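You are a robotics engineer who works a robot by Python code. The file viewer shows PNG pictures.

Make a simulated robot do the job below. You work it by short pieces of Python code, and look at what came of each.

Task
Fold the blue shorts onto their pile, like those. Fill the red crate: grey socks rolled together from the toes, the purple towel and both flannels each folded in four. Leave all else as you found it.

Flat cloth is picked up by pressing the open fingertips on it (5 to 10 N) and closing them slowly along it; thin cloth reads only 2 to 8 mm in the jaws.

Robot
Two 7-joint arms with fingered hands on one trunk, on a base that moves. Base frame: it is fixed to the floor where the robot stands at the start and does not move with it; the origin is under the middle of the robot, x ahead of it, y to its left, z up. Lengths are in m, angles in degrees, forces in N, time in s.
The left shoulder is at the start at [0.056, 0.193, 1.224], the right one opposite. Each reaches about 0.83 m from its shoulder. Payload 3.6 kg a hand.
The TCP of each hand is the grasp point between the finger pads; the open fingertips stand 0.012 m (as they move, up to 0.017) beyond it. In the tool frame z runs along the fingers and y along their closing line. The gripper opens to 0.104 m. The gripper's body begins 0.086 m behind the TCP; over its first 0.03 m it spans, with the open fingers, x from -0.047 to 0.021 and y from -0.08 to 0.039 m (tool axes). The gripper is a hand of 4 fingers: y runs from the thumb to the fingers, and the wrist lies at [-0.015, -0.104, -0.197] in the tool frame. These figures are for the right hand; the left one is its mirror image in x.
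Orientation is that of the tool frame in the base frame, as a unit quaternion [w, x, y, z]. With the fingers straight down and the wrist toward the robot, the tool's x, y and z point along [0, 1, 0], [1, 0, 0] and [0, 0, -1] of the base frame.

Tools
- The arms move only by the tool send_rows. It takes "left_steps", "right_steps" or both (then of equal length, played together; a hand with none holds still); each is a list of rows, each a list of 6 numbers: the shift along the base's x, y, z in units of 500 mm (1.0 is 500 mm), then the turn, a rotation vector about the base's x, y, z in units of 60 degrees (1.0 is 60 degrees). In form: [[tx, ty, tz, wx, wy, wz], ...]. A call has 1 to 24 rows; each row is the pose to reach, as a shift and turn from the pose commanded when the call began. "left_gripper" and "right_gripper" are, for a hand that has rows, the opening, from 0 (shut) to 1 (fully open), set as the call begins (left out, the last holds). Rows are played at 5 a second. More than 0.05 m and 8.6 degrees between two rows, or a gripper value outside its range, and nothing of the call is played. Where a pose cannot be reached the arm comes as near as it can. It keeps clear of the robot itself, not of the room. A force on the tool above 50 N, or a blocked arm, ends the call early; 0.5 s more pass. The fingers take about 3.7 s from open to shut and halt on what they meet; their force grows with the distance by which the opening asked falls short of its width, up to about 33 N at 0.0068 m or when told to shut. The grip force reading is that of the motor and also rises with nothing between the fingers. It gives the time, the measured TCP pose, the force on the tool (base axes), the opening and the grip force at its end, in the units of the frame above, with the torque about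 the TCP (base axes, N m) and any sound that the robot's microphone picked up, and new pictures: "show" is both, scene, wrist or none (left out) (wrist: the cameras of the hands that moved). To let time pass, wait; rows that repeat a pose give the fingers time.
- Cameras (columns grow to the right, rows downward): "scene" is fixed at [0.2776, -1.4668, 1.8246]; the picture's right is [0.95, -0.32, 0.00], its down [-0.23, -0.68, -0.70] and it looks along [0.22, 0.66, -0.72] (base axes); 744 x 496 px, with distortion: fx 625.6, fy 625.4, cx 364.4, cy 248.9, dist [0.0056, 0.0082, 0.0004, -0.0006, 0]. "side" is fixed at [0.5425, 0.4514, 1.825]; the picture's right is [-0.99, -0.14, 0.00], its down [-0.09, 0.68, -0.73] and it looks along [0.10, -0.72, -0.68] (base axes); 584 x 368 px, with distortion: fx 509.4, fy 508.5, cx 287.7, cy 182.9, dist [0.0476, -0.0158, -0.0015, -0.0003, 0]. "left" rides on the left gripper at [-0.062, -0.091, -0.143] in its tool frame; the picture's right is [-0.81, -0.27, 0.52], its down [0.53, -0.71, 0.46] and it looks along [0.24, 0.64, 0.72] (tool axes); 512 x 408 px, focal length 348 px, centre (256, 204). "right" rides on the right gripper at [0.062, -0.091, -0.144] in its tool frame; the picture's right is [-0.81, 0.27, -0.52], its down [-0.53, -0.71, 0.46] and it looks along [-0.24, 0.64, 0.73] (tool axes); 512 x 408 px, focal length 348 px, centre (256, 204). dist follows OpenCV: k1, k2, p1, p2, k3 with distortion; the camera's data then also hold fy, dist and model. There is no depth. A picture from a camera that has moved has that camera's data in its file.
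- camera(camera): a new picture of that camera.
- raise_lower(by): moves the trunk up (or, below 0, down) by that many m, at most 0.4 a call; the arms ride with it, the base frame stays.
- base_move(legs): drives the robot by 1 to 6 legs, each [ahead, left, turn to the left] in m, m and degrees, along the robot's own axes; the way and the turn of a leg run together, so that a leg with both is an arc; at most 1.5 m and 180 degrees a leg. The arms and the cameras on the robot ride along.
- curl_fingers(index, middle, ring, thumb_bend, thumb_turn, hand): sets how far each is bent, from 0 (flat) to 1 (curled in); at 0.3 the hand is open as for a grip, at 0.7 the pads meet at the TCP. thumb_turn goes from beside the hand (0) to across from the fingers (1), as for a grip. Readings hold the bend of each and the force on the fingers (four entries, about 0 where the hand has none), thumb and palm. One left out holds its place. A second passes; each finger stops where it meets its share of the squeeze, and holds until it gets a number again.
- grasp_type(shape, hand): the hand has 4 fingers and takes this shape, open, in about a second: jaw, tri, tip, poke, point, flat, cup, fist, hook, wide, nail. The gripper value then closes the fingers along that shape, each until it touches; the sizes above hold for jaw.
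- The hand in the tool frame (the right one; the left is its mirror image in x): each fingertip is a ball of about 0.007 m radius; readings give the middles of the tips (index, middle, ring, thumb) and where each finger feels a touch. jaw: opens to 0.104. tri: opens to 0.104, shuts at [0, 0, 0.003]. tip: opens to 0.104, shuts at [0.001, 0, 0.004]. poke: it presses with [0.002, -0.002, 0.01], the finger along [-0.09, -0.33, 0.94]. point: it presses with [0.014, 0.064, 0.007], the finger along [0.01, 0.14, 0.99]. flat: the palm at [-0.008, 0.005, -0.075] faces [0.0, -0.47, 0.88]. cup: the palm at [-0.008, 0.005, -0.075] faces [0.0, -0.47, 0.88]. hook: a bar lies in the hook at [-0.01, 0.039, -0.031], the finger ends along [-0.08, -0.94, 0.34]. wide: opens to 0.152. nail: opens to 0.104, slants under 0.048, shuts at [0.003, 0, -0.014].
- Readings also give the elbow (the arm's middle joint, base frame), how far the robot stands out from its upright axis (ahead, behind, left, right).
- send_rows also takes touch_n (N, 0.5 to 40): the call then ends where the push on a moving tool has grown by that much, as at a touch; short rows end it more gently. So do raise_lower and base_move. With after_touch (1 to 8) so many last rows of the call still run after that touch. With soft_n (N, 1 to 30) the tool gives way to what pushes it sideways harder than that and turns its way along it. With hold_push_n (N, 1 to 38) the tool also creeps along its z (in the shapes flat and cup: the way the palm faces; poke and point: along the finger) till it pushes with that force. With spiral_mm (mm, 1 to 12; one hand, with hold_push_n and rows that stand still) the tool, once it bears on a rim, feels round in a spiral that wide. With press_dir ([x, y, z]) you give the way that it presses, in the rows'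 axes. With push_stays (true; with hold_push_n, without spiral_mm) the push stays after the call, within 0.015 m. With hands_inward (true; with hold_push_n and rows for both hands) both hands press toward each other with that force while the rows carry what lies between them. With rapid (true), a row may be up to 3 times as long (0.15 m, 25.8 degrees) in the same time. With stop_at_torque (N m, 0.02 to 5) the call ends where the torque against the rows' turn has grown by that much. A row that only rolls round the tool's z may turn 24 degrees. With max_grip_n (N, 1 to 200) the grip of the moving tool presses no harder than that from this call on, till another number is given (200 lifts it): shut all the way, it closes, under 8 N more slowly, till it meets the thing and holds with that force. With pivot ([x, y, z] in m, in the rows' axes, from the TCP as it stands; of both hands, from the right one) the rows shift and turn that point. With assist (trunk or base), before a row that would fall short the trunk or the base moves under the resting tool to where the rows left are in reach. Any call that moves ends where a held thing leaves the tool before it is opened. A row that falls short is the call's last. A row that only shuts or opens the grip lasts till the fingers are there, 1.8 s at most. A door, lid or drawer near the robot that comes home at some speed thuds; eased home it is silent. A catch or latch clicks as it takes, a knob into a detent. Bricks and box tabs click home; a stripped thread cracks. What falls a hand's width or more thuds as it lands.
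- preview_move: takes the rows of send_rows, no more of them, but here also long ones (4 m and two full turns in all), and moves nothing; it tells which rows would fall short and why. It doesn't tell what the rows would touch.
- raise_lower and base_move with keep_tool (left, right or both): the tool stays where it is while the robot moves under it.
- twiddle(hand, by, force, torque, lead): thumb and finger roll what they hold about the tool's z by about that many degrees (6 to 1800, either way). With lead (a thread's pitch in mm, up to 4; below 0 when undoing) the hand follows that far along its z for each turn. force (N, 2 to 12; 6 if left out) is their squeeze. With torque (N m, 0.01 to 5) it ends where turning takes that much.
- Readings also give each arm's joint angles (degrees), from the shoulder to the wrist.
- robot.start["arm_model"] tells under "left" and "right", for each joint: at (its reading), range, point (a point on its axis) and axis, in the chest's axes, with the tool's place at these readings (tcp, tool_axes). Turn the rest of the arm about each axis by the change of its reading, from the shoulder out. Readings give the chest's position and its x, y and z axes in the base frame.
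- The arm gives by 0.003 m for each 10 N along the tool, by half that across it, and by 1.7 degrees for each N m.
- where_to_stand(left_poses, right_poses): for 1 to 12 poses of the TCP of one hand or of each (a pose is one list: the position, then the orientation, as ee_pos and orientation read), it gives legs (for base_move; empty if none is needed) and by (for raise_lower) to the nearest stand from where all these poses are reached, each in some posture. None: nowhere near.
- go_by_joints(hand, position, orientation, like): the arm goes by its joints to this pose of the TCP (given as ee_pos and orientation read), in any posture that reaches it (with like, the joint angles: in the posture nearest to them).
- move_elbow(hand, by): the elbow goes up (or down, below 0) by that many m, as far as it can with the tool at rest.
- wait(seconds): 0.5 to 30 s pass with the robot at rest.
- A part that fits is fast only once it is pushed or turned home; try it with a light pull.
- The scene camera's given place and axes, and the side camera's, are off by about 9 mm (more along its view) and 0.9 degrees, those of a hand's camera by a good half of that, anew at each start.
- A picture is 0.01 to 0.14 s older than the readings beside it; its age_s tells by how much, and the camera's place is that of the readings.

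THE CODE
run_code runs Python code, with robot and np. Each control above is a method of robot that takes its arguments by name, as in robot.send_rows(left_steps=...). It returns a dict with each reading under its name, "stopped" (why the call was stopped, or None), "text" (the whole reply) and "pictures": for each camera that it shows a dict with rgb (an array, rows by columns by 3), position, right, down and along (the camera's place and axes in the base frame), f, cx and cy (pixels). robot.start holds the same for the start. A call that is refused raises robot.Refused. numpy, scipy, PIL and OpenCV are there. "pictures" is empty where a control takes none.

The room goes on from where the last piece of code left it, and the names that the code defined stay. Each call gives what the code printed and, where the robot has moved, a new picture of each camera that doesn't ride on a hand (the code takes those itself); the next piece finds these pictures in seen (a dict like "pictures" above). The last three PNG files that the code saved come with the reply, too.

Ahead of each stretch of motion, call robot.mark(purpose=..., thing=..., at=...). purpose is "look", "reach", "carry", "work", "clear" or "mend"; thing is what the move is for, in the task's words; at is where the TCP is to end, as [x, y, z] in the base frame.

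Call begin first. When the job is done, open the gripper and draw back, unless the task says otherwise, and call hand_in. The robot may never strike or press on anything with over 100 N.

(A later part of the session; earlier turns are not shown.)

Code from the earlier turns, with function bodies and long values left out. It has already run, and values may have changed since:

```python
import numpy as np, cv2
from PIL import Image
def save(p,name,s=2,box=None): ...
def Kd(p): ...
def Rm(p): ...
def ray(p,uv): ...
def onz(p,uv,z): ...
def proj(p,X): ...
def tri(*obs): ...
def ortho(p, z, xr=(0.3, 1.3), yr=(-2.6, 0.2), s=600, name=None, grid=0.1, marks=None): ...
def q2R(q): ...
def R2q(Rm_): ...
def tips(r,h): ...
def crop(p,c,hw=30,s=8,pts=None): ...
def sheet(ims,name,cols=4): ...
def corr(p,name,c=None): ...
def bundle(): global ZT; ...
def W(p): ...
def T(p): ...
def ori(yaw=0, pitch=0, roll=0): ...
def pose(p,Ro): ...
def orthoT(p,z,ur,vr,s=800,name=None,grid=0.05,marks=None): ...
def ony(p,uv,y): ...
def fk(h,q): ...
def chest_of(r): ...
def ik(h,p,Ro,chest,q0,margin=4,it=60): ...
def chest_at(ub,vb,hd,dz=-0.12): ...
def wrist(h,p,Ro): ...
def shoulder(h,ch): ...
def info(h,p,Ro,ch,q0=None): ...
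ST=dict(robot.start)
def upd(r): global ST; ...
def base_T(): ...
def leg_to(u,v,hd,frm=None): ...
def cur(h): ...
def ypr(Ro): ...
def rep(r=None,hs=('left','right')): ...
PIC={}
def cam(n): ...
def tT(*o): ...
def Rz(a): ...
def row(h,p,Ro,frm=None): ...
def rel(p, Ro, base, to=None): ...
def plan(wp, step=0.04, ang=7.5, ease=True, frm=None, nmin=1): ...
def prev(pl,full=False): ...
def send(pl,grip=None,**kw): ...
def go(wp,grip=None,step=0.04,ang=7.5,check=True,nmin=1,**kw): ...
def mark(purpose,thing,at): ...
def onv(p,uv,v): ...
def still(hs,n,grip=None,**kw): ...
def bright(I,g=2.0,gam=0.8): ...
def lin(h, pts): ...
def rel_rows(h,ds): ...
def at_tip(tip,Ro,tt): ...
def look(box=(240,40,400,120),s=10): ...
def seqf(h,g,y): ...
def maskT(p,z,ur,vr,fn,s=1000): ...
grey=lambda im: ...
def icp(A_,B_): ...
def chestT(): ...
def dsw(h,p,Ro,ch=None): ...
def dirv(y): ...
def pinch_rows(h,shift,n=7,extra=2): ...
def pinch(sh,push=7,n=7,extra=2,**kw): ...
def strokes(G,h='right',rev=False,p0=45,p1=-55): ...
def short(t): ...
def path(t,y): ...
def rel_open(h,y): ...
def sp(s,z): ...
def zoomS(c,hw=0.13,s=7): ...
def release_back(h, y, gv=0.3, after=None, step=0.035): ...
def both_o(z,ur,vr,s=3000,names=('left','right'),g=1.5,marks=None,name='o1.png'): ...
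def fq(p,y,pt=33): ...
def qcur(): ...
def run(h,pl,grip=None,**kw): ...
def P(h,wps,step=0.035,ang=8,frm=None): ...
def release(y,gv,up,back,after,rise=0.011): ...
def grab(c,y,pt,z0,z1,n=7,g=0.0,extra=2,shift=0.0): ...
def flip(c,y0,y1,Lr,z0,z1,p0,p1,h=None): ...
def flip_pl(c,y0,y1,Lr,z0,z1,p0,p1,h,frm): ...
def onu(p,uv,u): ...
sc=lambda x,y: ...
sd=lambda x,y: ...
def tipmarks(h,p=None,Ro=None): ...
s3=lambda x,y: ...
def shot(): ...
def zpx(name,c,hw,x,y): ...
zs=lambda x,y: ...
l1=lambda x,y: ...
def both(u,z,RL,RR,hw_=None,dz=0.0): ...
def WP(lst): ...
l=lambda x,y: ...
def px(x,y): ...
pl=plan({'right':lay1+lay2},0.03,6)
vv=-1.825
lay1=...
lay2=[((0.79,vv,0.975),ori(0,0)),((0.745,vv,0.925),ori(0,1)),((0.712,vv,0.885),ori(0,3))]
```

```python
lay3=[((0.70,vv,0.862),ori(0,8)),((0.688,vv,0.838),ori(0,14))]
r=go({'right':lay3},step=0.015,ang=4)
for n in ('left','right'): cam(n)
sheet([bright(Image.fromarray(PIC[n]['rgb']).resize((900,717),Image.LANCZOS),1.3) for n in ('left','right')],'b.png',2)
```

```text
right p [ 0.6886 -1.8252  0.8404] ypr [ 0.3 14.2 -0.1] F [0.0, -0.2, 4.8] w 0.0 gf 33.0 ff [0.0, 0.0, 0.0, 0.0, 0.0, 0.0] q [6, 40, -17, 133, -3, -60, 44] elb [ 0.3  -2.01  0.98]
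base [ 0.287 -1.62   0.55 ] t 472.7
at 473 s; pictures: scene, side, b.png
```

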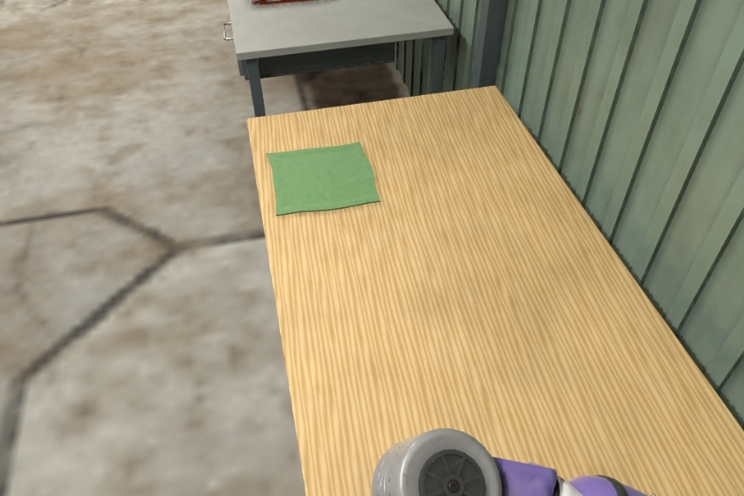

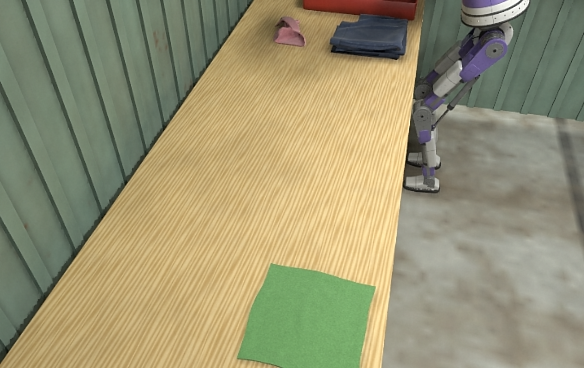

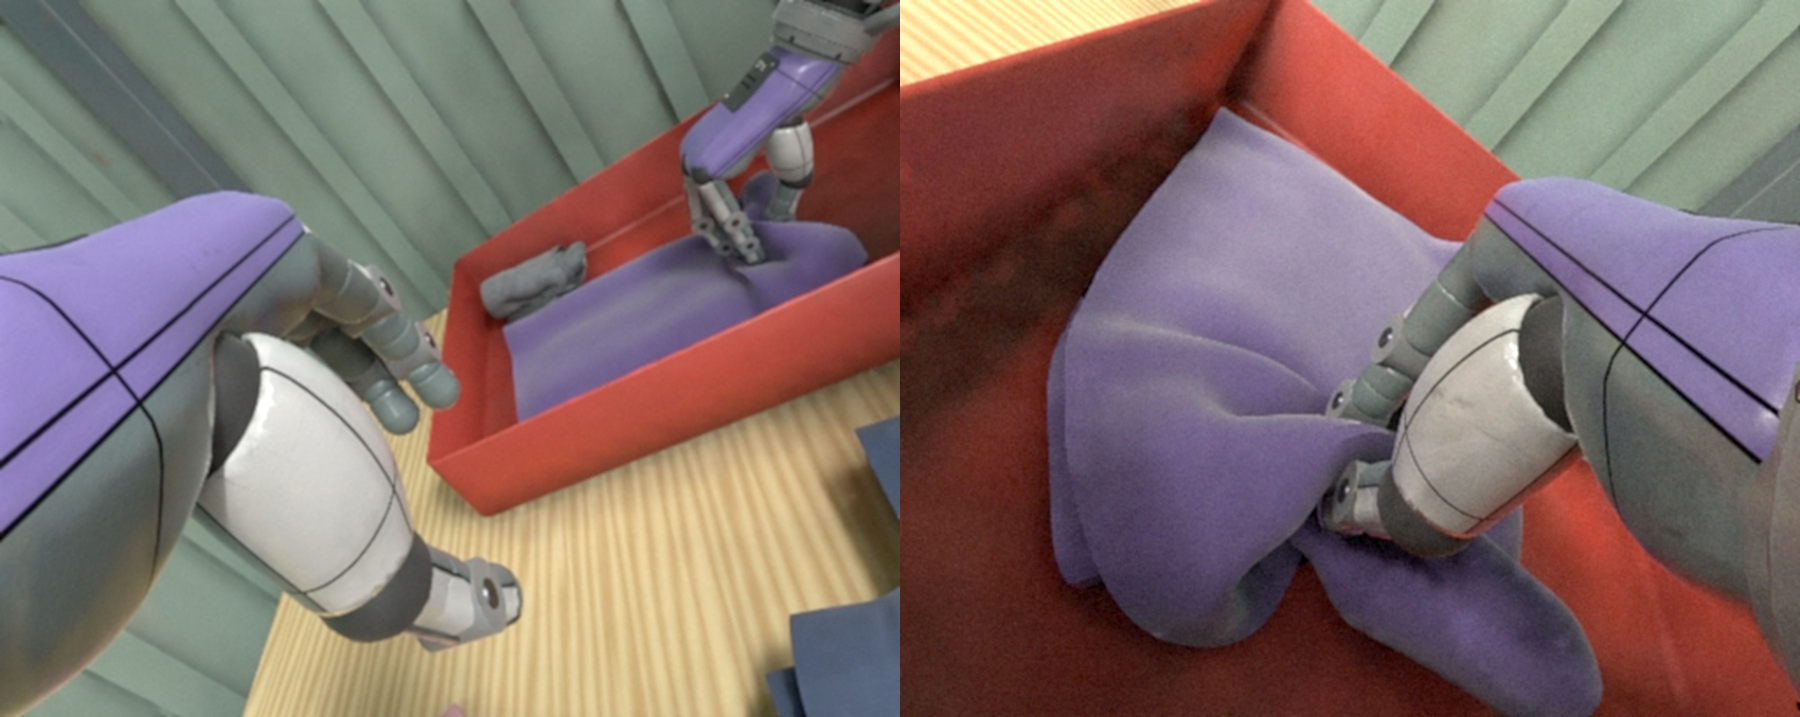

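```python
R_=PIC['right']
bright(Image.fromarray(R_['rgb']).crop((40,120,440,408)).resize((1400,1008),Image.BICUBIC),2.0).save('z.png')
bright(orthoT(R_,0.82,(0.56,0.98),(-2.03,-1.68),2200,grid=0.02,marks=tipmarks('right')),1.8).save('o1.png')
```

```text
at 473 s; pictures: z.png, o1.png
```

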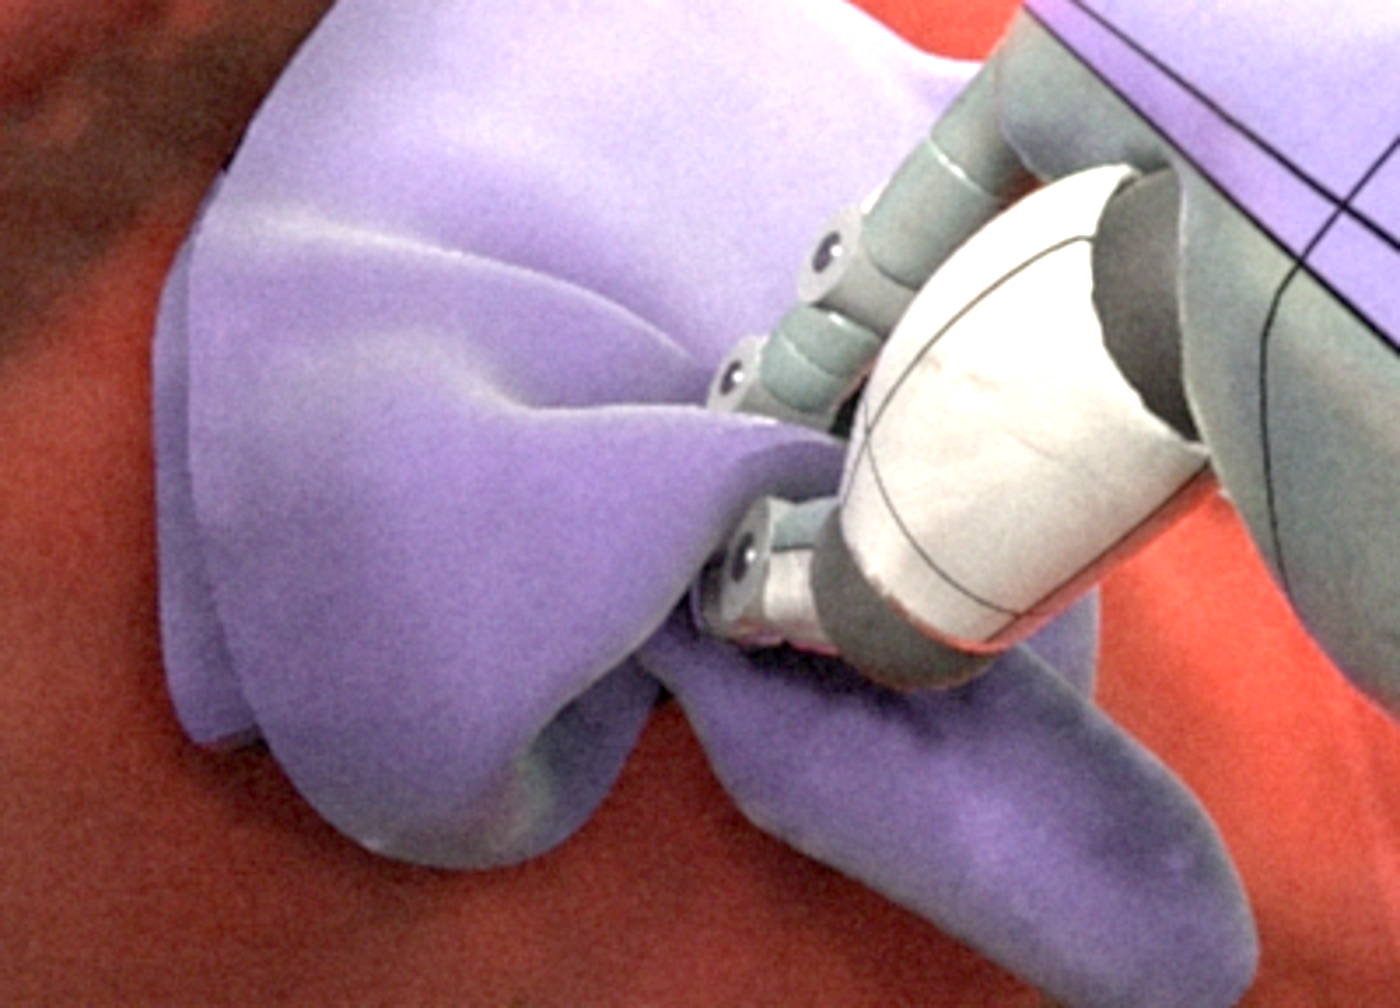

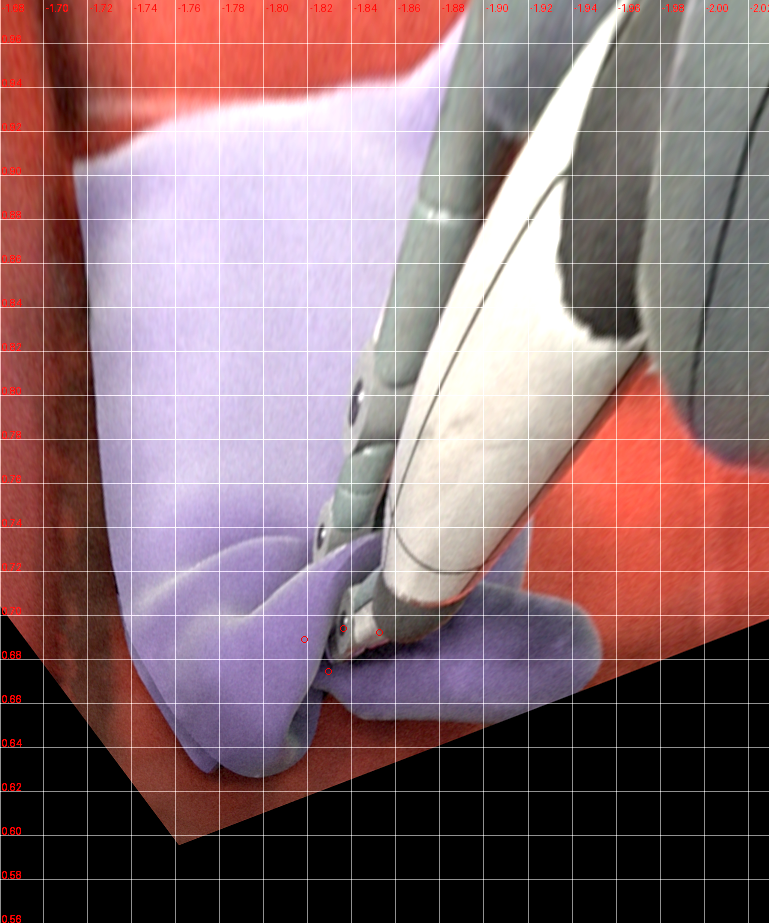

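```python
p,Ro=cur('right')
p1=[(p+[a,b,z],ori(y,14)) for a,b,z,y in ((0,0,0.003,-3),(0,0,0.005,-8),(0.0,0,0.007,-13),(0.0,0,0.009,-17),(-0.002,0,0.012,-19),(-0.005,0,0.018,-20),(-0.011,0,0.028,-20),(-0.02,0,0.042,-19),(-0.028,0,0.06,-17),(-0.032,0,0.075,-15))]
mark('clear','purple towel',p1[-1][0])
r=run('right',p1,0.5)
for n in ('left','right'): cam(n)
sheet([bright(Image.fromarray(PIC[n]['rgb']).resize((900,717),Image.LANCZOS),1.5) for n in ('left','right')],'b.png',2)
bright(orthoT(PIC['right'],0.82,(0.56,0.98),(-2.03,-1.68),2200,grid=0.02,marks=tipmarks('right')),1.8).save('o1.png')
```

```text
Traceback (most recent call last):
  File "code173", line 4, in <module>
    r=run('right',p1,0.5)
  File "code63", line 3, in run
    t=prev({h:pl}); assert 'every row' in t,t
                           ^^^^^^^^^^^^^^^^
AssertionError: right hand would fall short: row 9, 10 (row 9: joint 4 at its end (1 is at the shoulder); short by 0.008 m and 1.0 degrees; the last pose is in reach with the trunk moved by 0.05 m; with assist the robot looks for a place from which the rows are in reach)
at 473 s; pictures: scene, side
```

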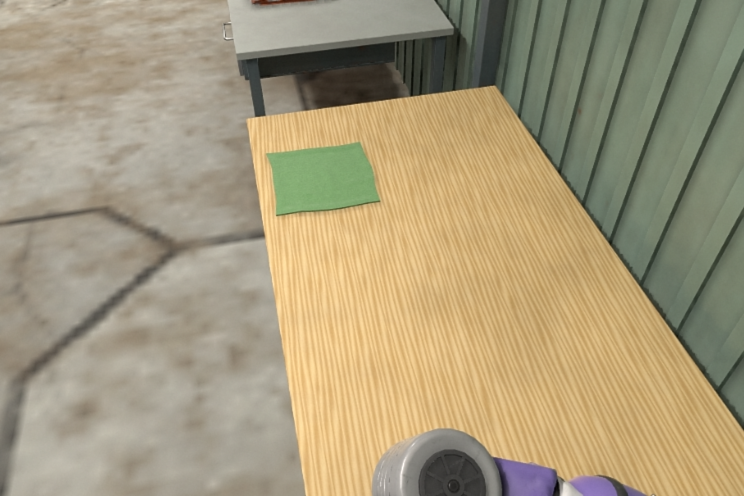

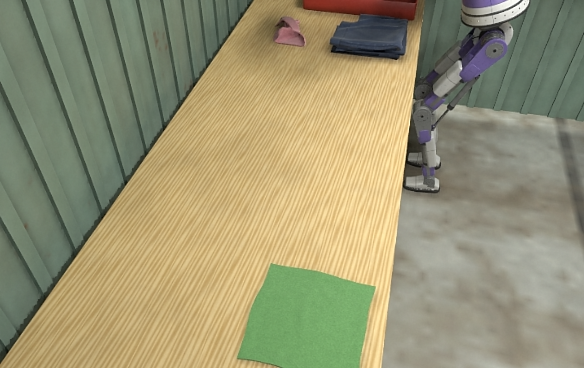

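```python
p,Ro=cur('right')
p1=[(p+[a,b,z],ori(y,pt)) for a,b,z,y,pt in ((0,0,0.003,-3,14),(0,0,0.005,-8,14),(0.0,0,0.007,-13,14),(0.0,0,0.009,-17,14),(-0.002,0,0.012,-19,13),(-0.005,0,0.018,-20,12),(-0.011,0,0.028,-20,9),(-0.018,0,0.042,-18,6),(-0.022,0,0.058,-14,3),(-0.023,0,0.068,-10,1))]
mark('clear','purple towel',p1[-1][0])
r=run('right',p1,0.5)
for n in ('left','right'): cam(n)
sheet([bright(Image.fromarray(PIC[n]['rgb']).resize((900,717),Image.LANCZOS),1.5) for n in ('left','right')],'b.png',2)
bright(orthoT(PIC['right'],0.82,(0.56,0.98),(-2.03,-1.68),2200,grid=0.02,marks=tipmarks('right')),1.8).save('o1.png')
```

```text
right p [ 0.6659 -1.8254  0.9054] ypr [-10.3   0.9   0. ] F [-0.5, 0.2, 0.7] w 0.0524 gf 0.1 ff [0.0, 0.0, 0.0, 0.0, 0.0, 0.0] q [18, 29, -11, 143, 7, -98, 37] elb [ 0.35 -1.96  0.95]
base [ 0.287 -1.62   0.55 ] t 475.9
at 476 s; pictures: scene, side, b.png, o1.png
```

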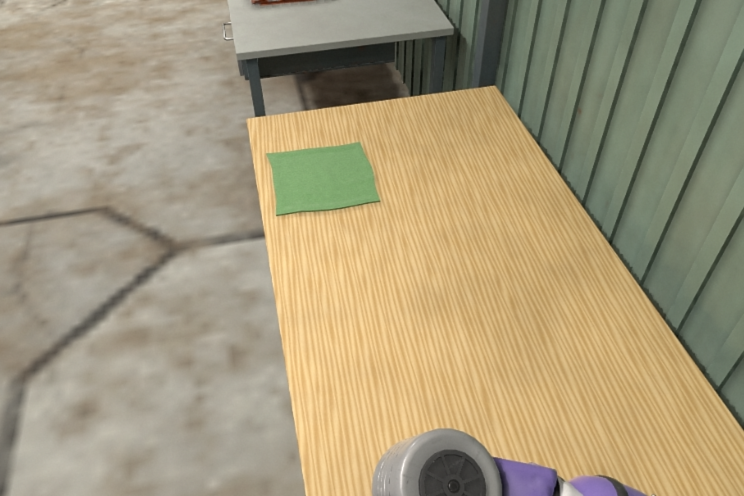

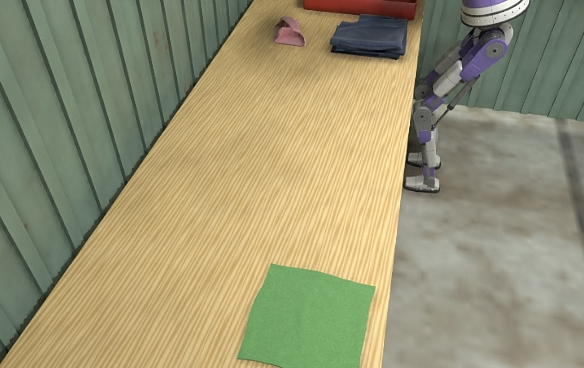

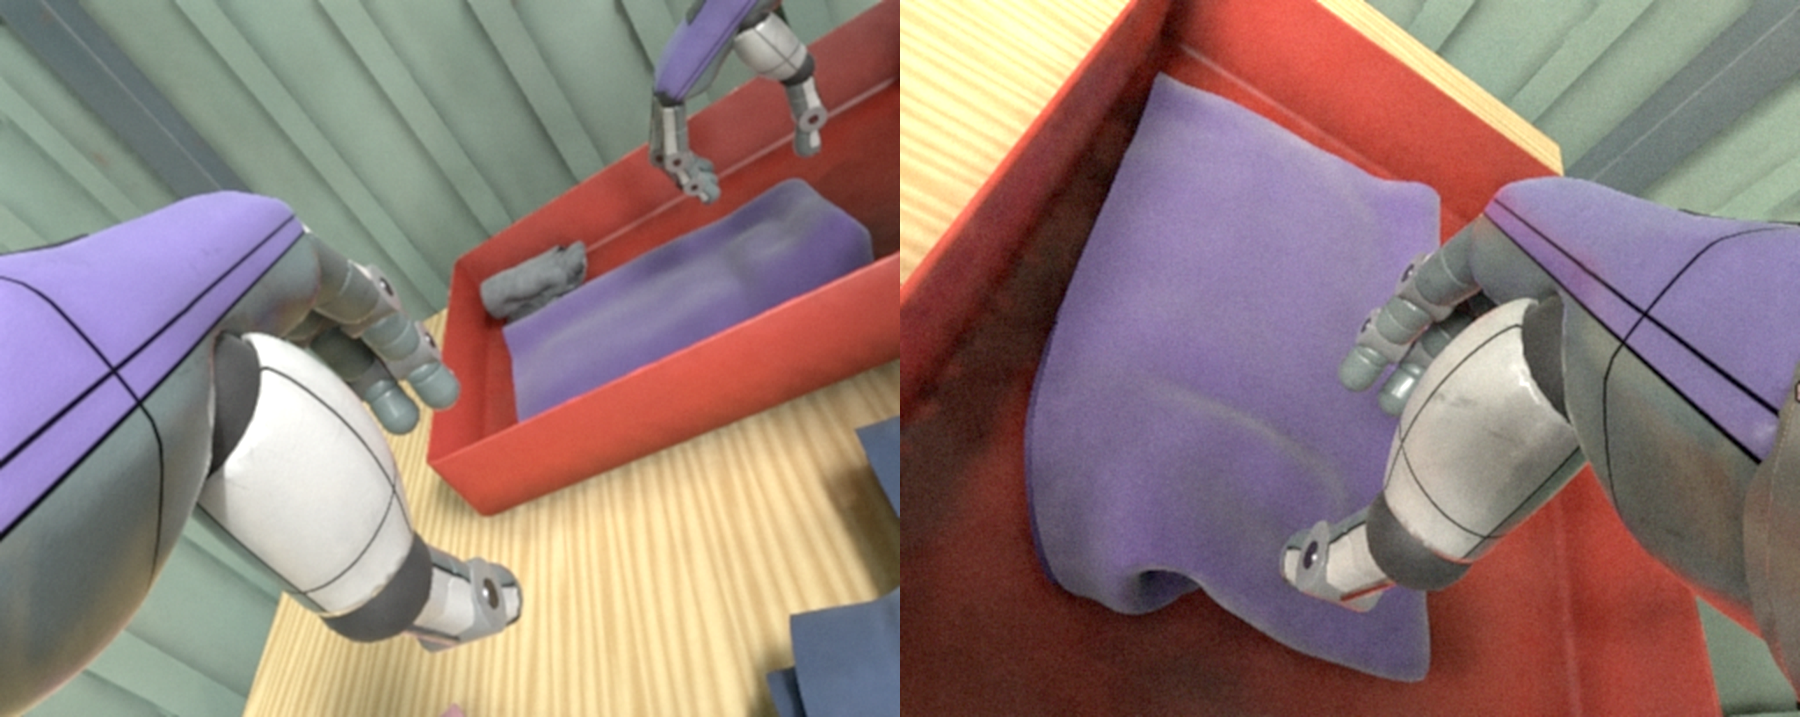

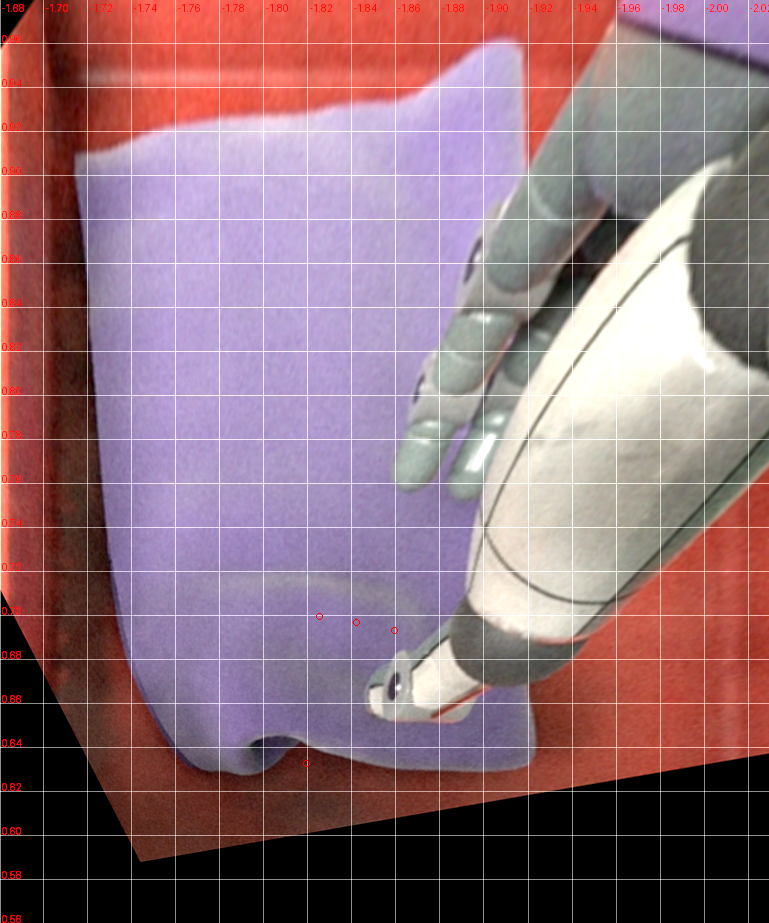

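```python
Rt=ori(-3,16); tt=[0,-0.034,0.003]
wr=[at_tip((0.642,-1.79,0.885),ori(-6,8),tt),at_tip((0.647,-1.773,0.86),Rt,tt),at_tip((0.647,-1.772,0.84),Rt,tt)]
print([round(dsw('right',*w),3) for w in wr])
mark('work','purple towel',wr[-1][0]+[0,0.04,-0.008])
r=go({'right':wr},step=0.02,ang=6)
print(tipmarks('right').round(4))
cam('right'); I1=bright(Image.fromarray(PIC['right']['rgb']).resize((900,717),Image.LANCZOS),1.8); I1.save('b.png')
```

```text
[np.float64(0.252), np.float64(0.266), np.float64(0.281)]
right p [ 0.6786 -1.773   0.853 ] ypr [-3.  15.7  0.2] F [-0.5, 0.1, 0.9] w 0.0524 gf 0.1 ff [0.0, 0.1, 0.0, 0.2, 0.0, 0.1] q [7, 27, -23, 136, -15, -68, 41] elb [ 0.29 -1.94  0.95]
base [ 0.287 -1.62   0.55 ] t 478.1 
[[ 0.712  -1.7688  0.8575]
 [ 0.7115 -1.7856  0.8574]
 [ 0.7091 -1.8033  0.8617]
 [ 0.6473 -1.7712  0.8409]]
at 478 s; pictures: scene, side, b.png
```

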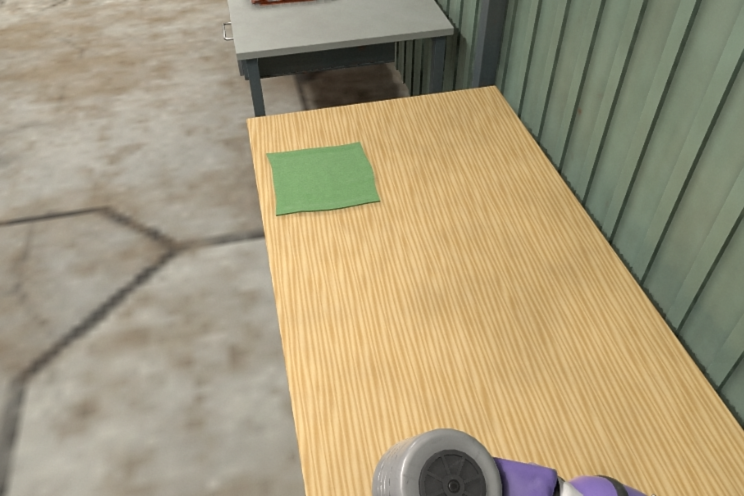

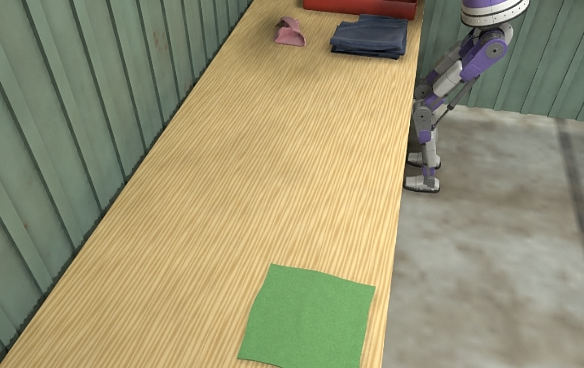

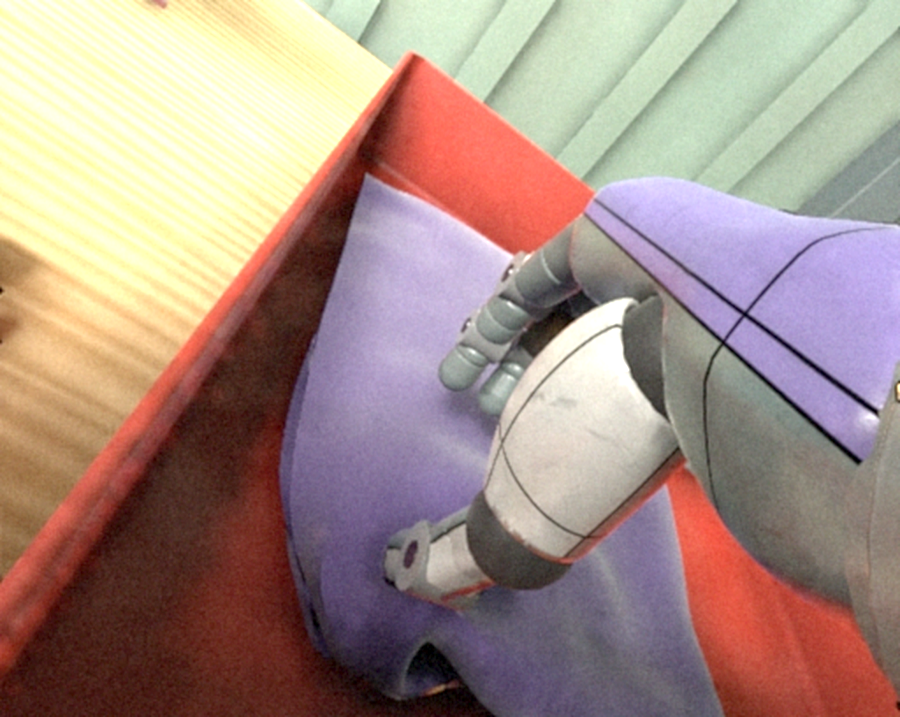

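```python
sh=np.array([0.003,0.036,0])
fr=[0,0,0.0,0.12,0.32,0.54,0.74,0.9,1.0]
rows=[[float(a) for a in np.r_[W(sh*f+np.array([0,0,-0.008])*min(1,(k+1)/2))/0.5,0,0,0]] for k,f in enumerate(fr)]
r=upd(robot.send_rows(right_steps=rows,hold_push_n=4,press_dir=[0,0,-1])); rep(r,['right']); print(tipmarks('right').round(4))
for n in ('left','right'): cam(n)
sheet([bright(Image.fromarray(PIC[n]['rgb']).resize((900,717),Image.LANCZOS),1.6) for n in ('left','right')],'b.png',2)
```

```text
right p [ 0.6815 -1.7371  0.8435] ypr [-3.  15.7  0.1] F [-0.2, -0.8, 1.4] w 0.0518 gf 0.0 ff [0.1, 0.0, 0.1, 0.1, 0.0, 0.0] q [9, 20, -28, 133, -22, -69, 40] elb [ 0.3  -1.91  0.93]
base [ 0.287 -1.62   0.55 ] t 480.8 
[[ 0.715  -1.7328  0.8479]
 [ 0.7145 -1.7496  0.8479]
 [ 0.7121 -1.7673  0.8522]
 [ 0.6508 -1.7369  0.832 ]]
at 481 s; pictures: scene, side, b.png
```

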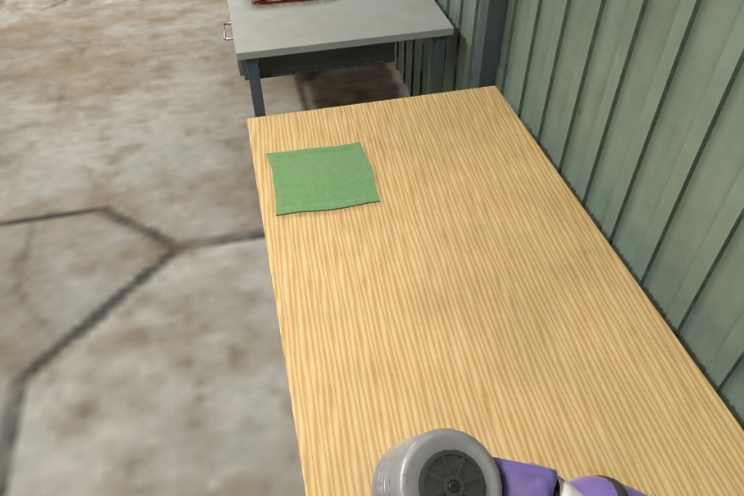

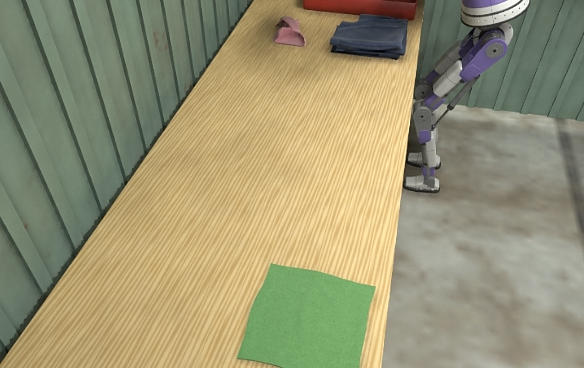

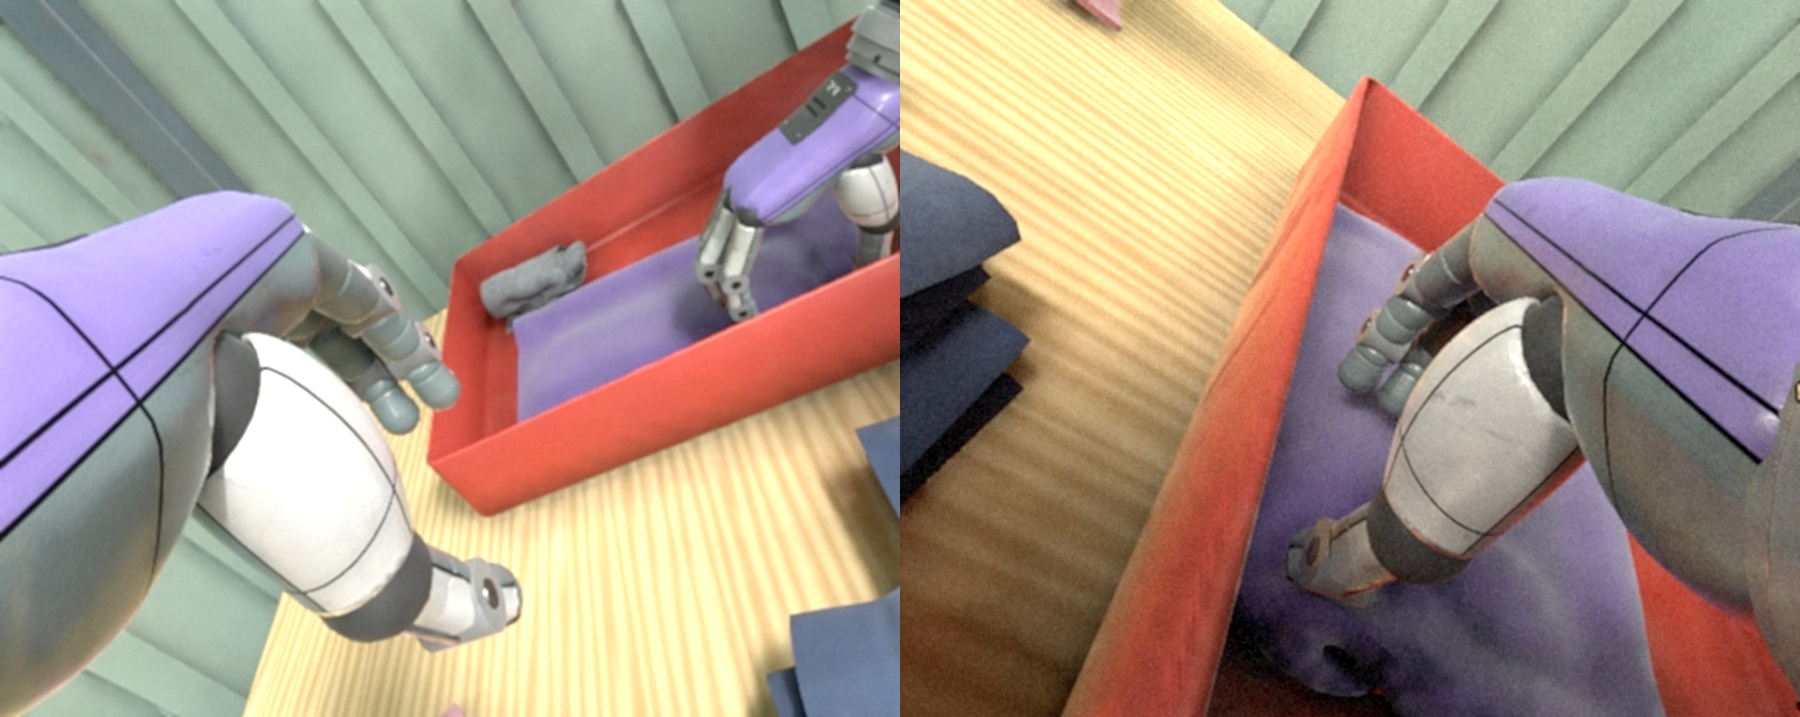

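```python
p,Ro=cur('right')
wr=[(p+[0,0,0.015],Ro),(np.array([0.675,-1.77,0.89]),ori(-3,9)),(np.array([0.665,-1.825,0.905]),ori(-3,3))]
mark('clear','purple towel',wr[-1][0])
print([round(dsw('right',*w),3) for w in wr])
r=go({'right':wr},step=0.025,ang=6)
for n in ('left','right'): cam(n)
sheet([bright(Image.fromarray(PIC[n]['rgb']).resize((900,717),Image.LANCZOS),1.6) for n in ('left','right')],'b.png',2)
bright(orthoT(PIC['right'],0.822,(0.56,0.98),(-2.03,-1.68),2200,grid=0.02,marks=tipmarks('right')),1.8).save('o1.png')
bright(Image.fromarray(PIC['right']['rgb']).crop((20,220,300,408)).resize((1400,940),Image.BICUBIC),2.2).save('z.png')
```

```text
[np.float64(0.284), np.float64(0.254), np.float64(0.244)]
right p [ 0.6653 -1.8252  0.9042] ypr [-2.9  3.5  0. ] F [-0.3, 0.0, 0.8] w 0.0527 gf 0.0 ff [0.1, 0.1, 0.1, 0.0, 0.0, 0.1] q [14, 30, -7, 144, 11, -90, 30] elb [ 0.33 -1.96  0.95]
base [ 0.287 -1.62   0.55 ] t 482.5
at 483 s; pictures: scene, side, b.png, o1.png, z.png
```

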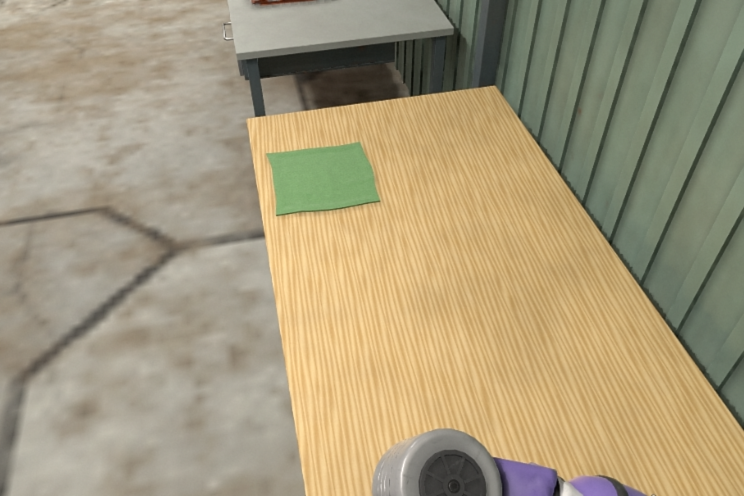

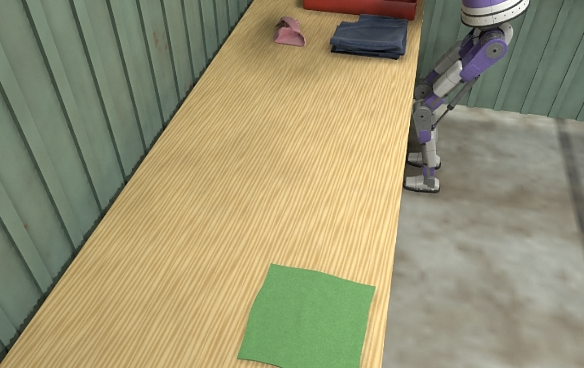

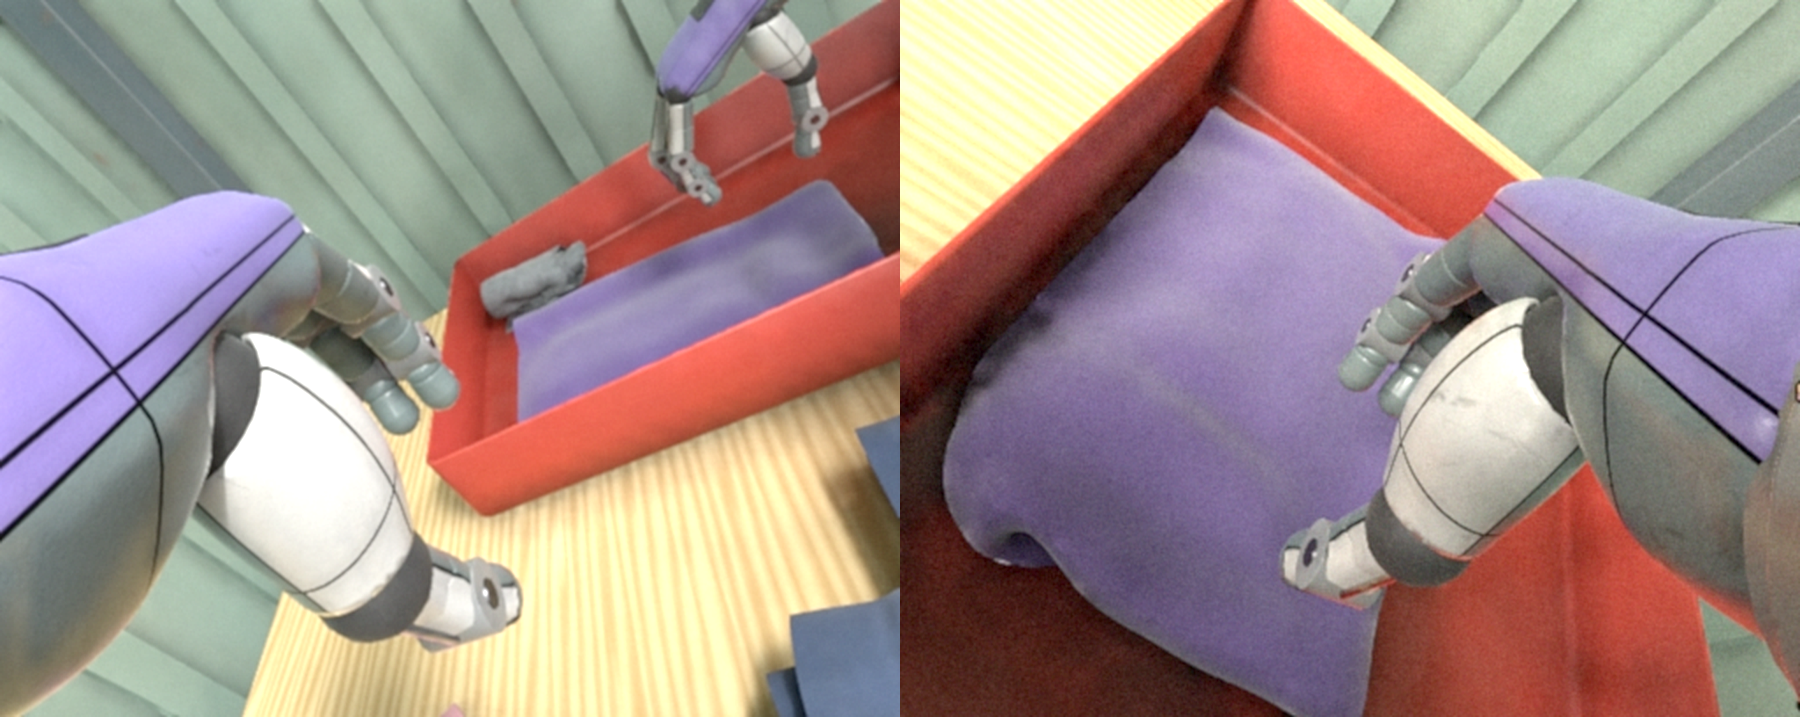

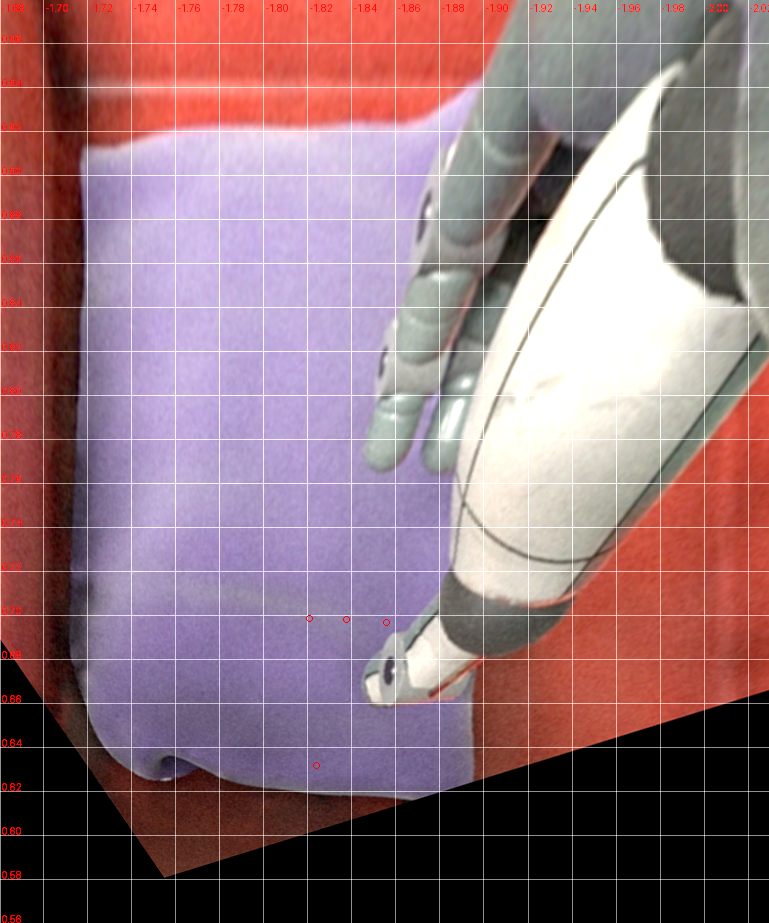

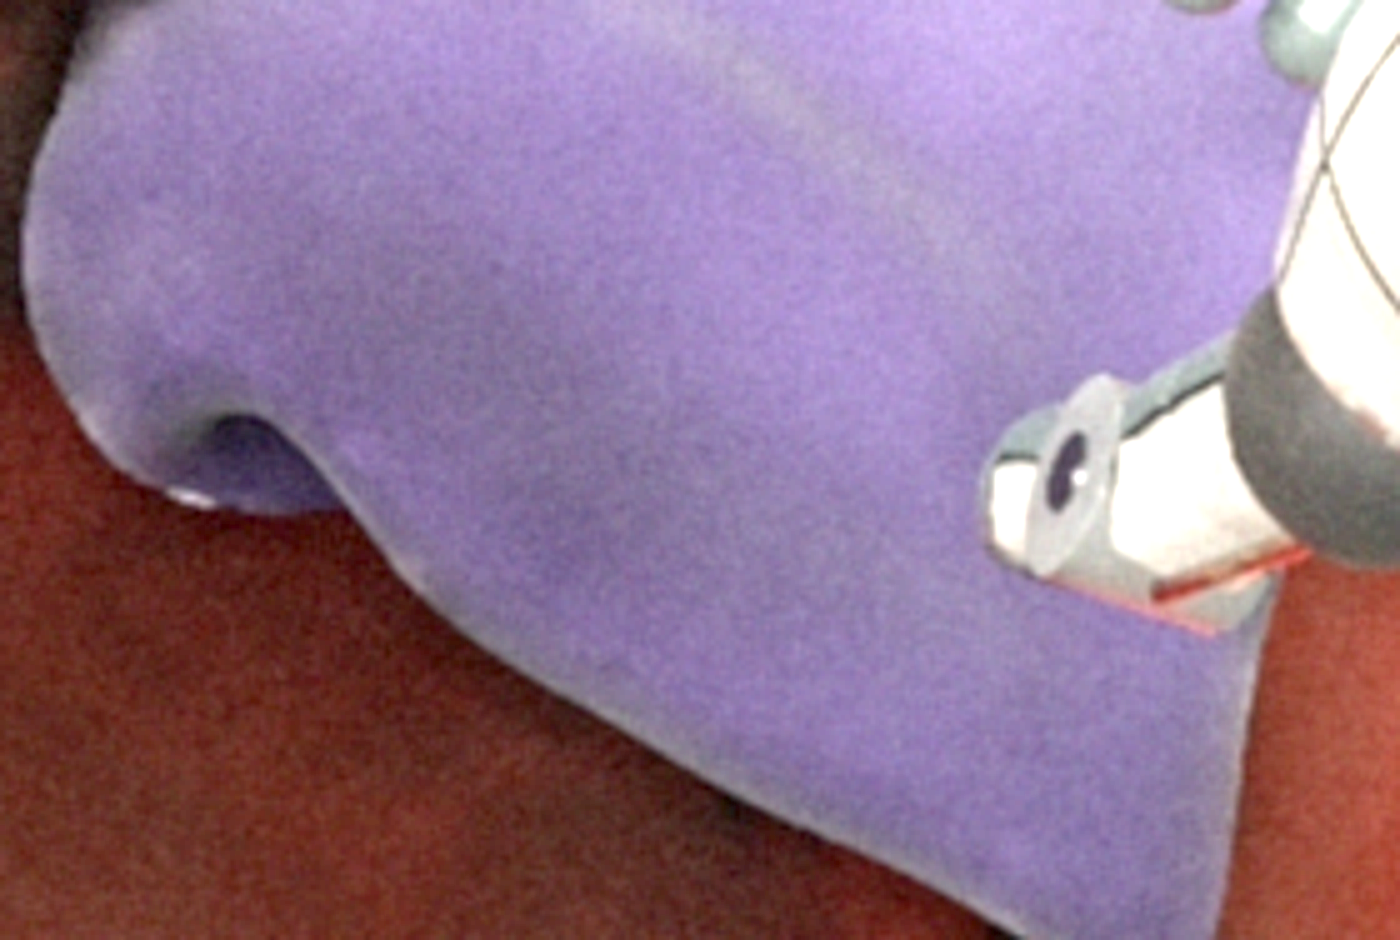

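```python
Rt=ori(0,24); tt=[0,-0.034,0.003]
fin=at_tip((0.607,-1.803,0.8155),Rt,tt)
wr=[(np.array([0.654,-1.818,0.882]),ori(-2,3)),(np.array([0.641,-1.808,0.856]),ori(0,7)),at_tip((0.606,-1.803,0.828),ori(0,16),tt),fin]
print([round(dsw('right',*w),3) for w in wr], fin[0])
mark('mend','purple towel',fin[0])
r=go({'right':wr},step=0.018,ang=5)
print(tipmarks('right').round(4))
cam('right'); I1=bright(Image.fromarray(PIC['right']['rgb']).resize((1024,816),Image.LANCZOS),1.9); I1.save('b.png')
```

```text
[np.float64(0.248), np.float64(0.253), np.float64(0.265), np.float64(0.282)] [ 0.6368 -1.803   0.8321]
right p [ 0.6372 -1.8029  0.8319] ypr [ 0.  23.8  0. ] F [-0.3, -0.1, 0.3] w 0.0527 gf 0.1 ff [0.0, 0.0, 0.0, 0.1, 0.0, 0.0] q [-14, 22, -10, 136, -21, -40, 38] elb [ 0.19 -1.93  0.98]
base [ 0.287 -1.62   0.55 ] t 484.5 
[[ 0.6695 -1.7969  0.841 ]
 [ 0.6698 -1.8137  0.841 ]
 [ 0.6678 -1.8315  0.8451]
 [ 0.6076 -1.8031  0.8159]]
at 485 s; pictures: scene, side, b.png
```

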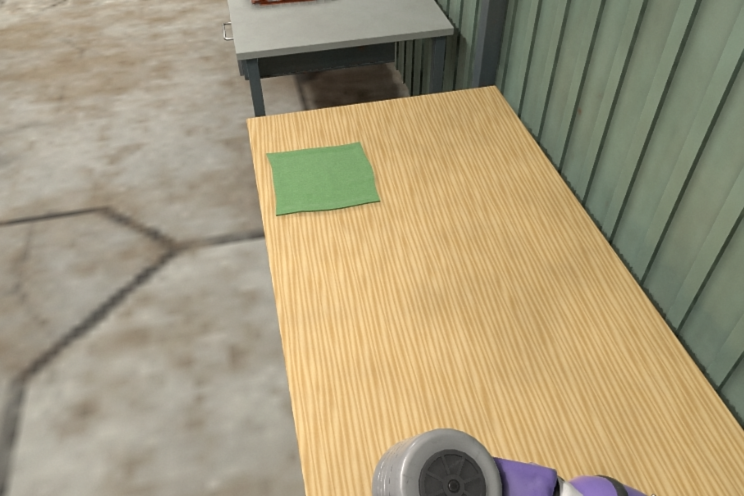

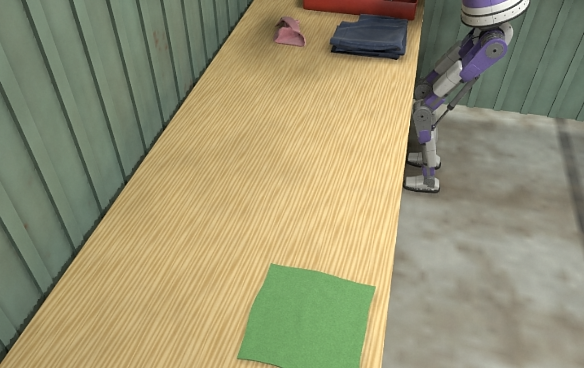

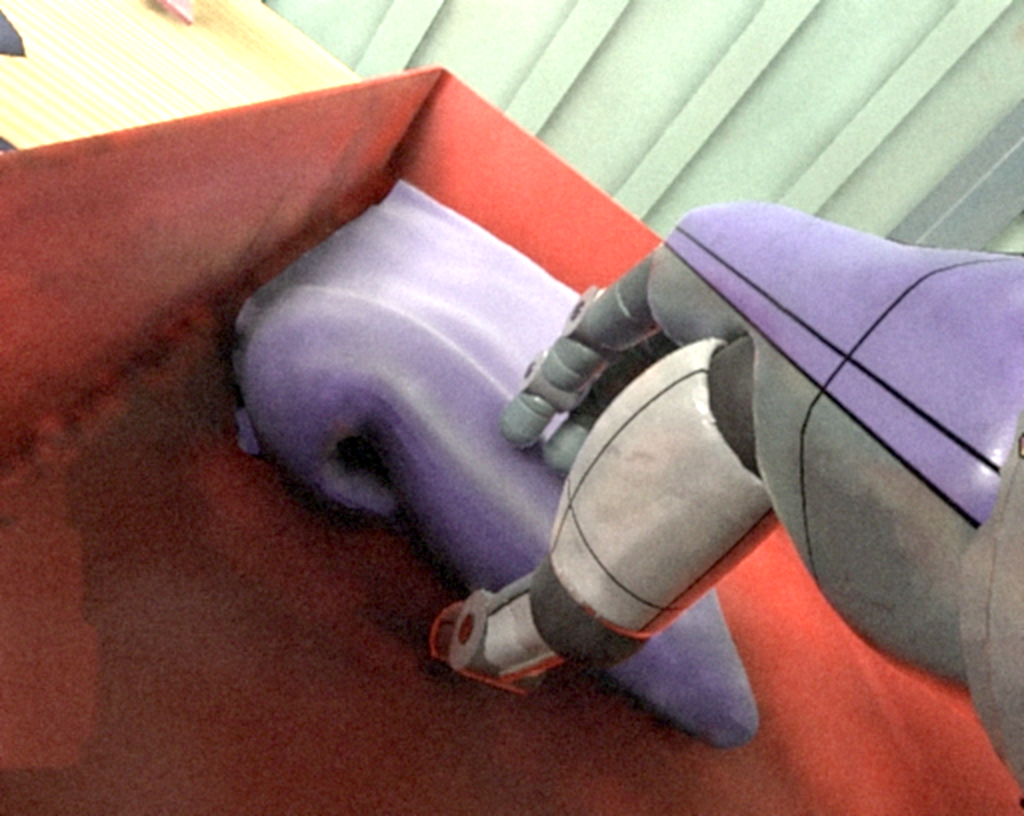

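```python
p,Ro=cur('right')
n=8
r=run('right',[(p+np.array([0.008,0,-0.008])*min(1,(k+1)/n),Ro) for k in range(n+3)],0.0)
cam('right'); I1=bright(Image.fromarray(PIC['right']['rgb']).resize((900,717),Image.LANCZOS),1.9)
p,Ro=cur('right')
wr=[(p+[0.004,-0.006,0.02],ori(0,18)),(p+[0.014,-0.028,0.048],ori(0,8))]
print([round(dsw('right',*w),3) for w in wr])
mark('mend','purple towel',wr[-1][0])
if ST['right_grip_force']>20 if 'right_grip_force' in ST else True:
    r=go({'right':wr},step=0.015,ang=5)
cam('right'); I2=bright(Image.fromarray(PIC['right']['rgb']).resize((900,717),Image.LANCZOS),1.9)
sheet([I1,I2],'b.png',2)
```

```text
right p [ 0.6455 -1.8032  0.827 ] ypr [ 0.1 24.  -0. ] F [-0.1, -0.5, 6.5] w 0.0015 gf 33.6 ff [0.1, 0.0, 0.1, 0.0, 0.0, 0.1] q [-13, 22, -10, 134, -21, -40, 38] elb [ 0.2  -1.93  0.97]
base [ 0.287 -1.62   0.55 ] t 487.2 
[np.float64(0.268), np.float64(0.254)]
right p [ 0.659  -1.8312  0.8726] ypr [-0.4  7.6 -0.1] F [-0.1, 0.5, 0.2] w 0.0 gf 33.2 ff [0.0, 0.0, 0.1, 0.0, 0.0, 0.0] q [4, 34, -8, 141, 7, -74, 33] elb [ 0.29 -1.99  0.97]
base [ 0.287 -1.62   0.55 ] t 488.6
at 489 s; pictures: scene, side, b.png
```

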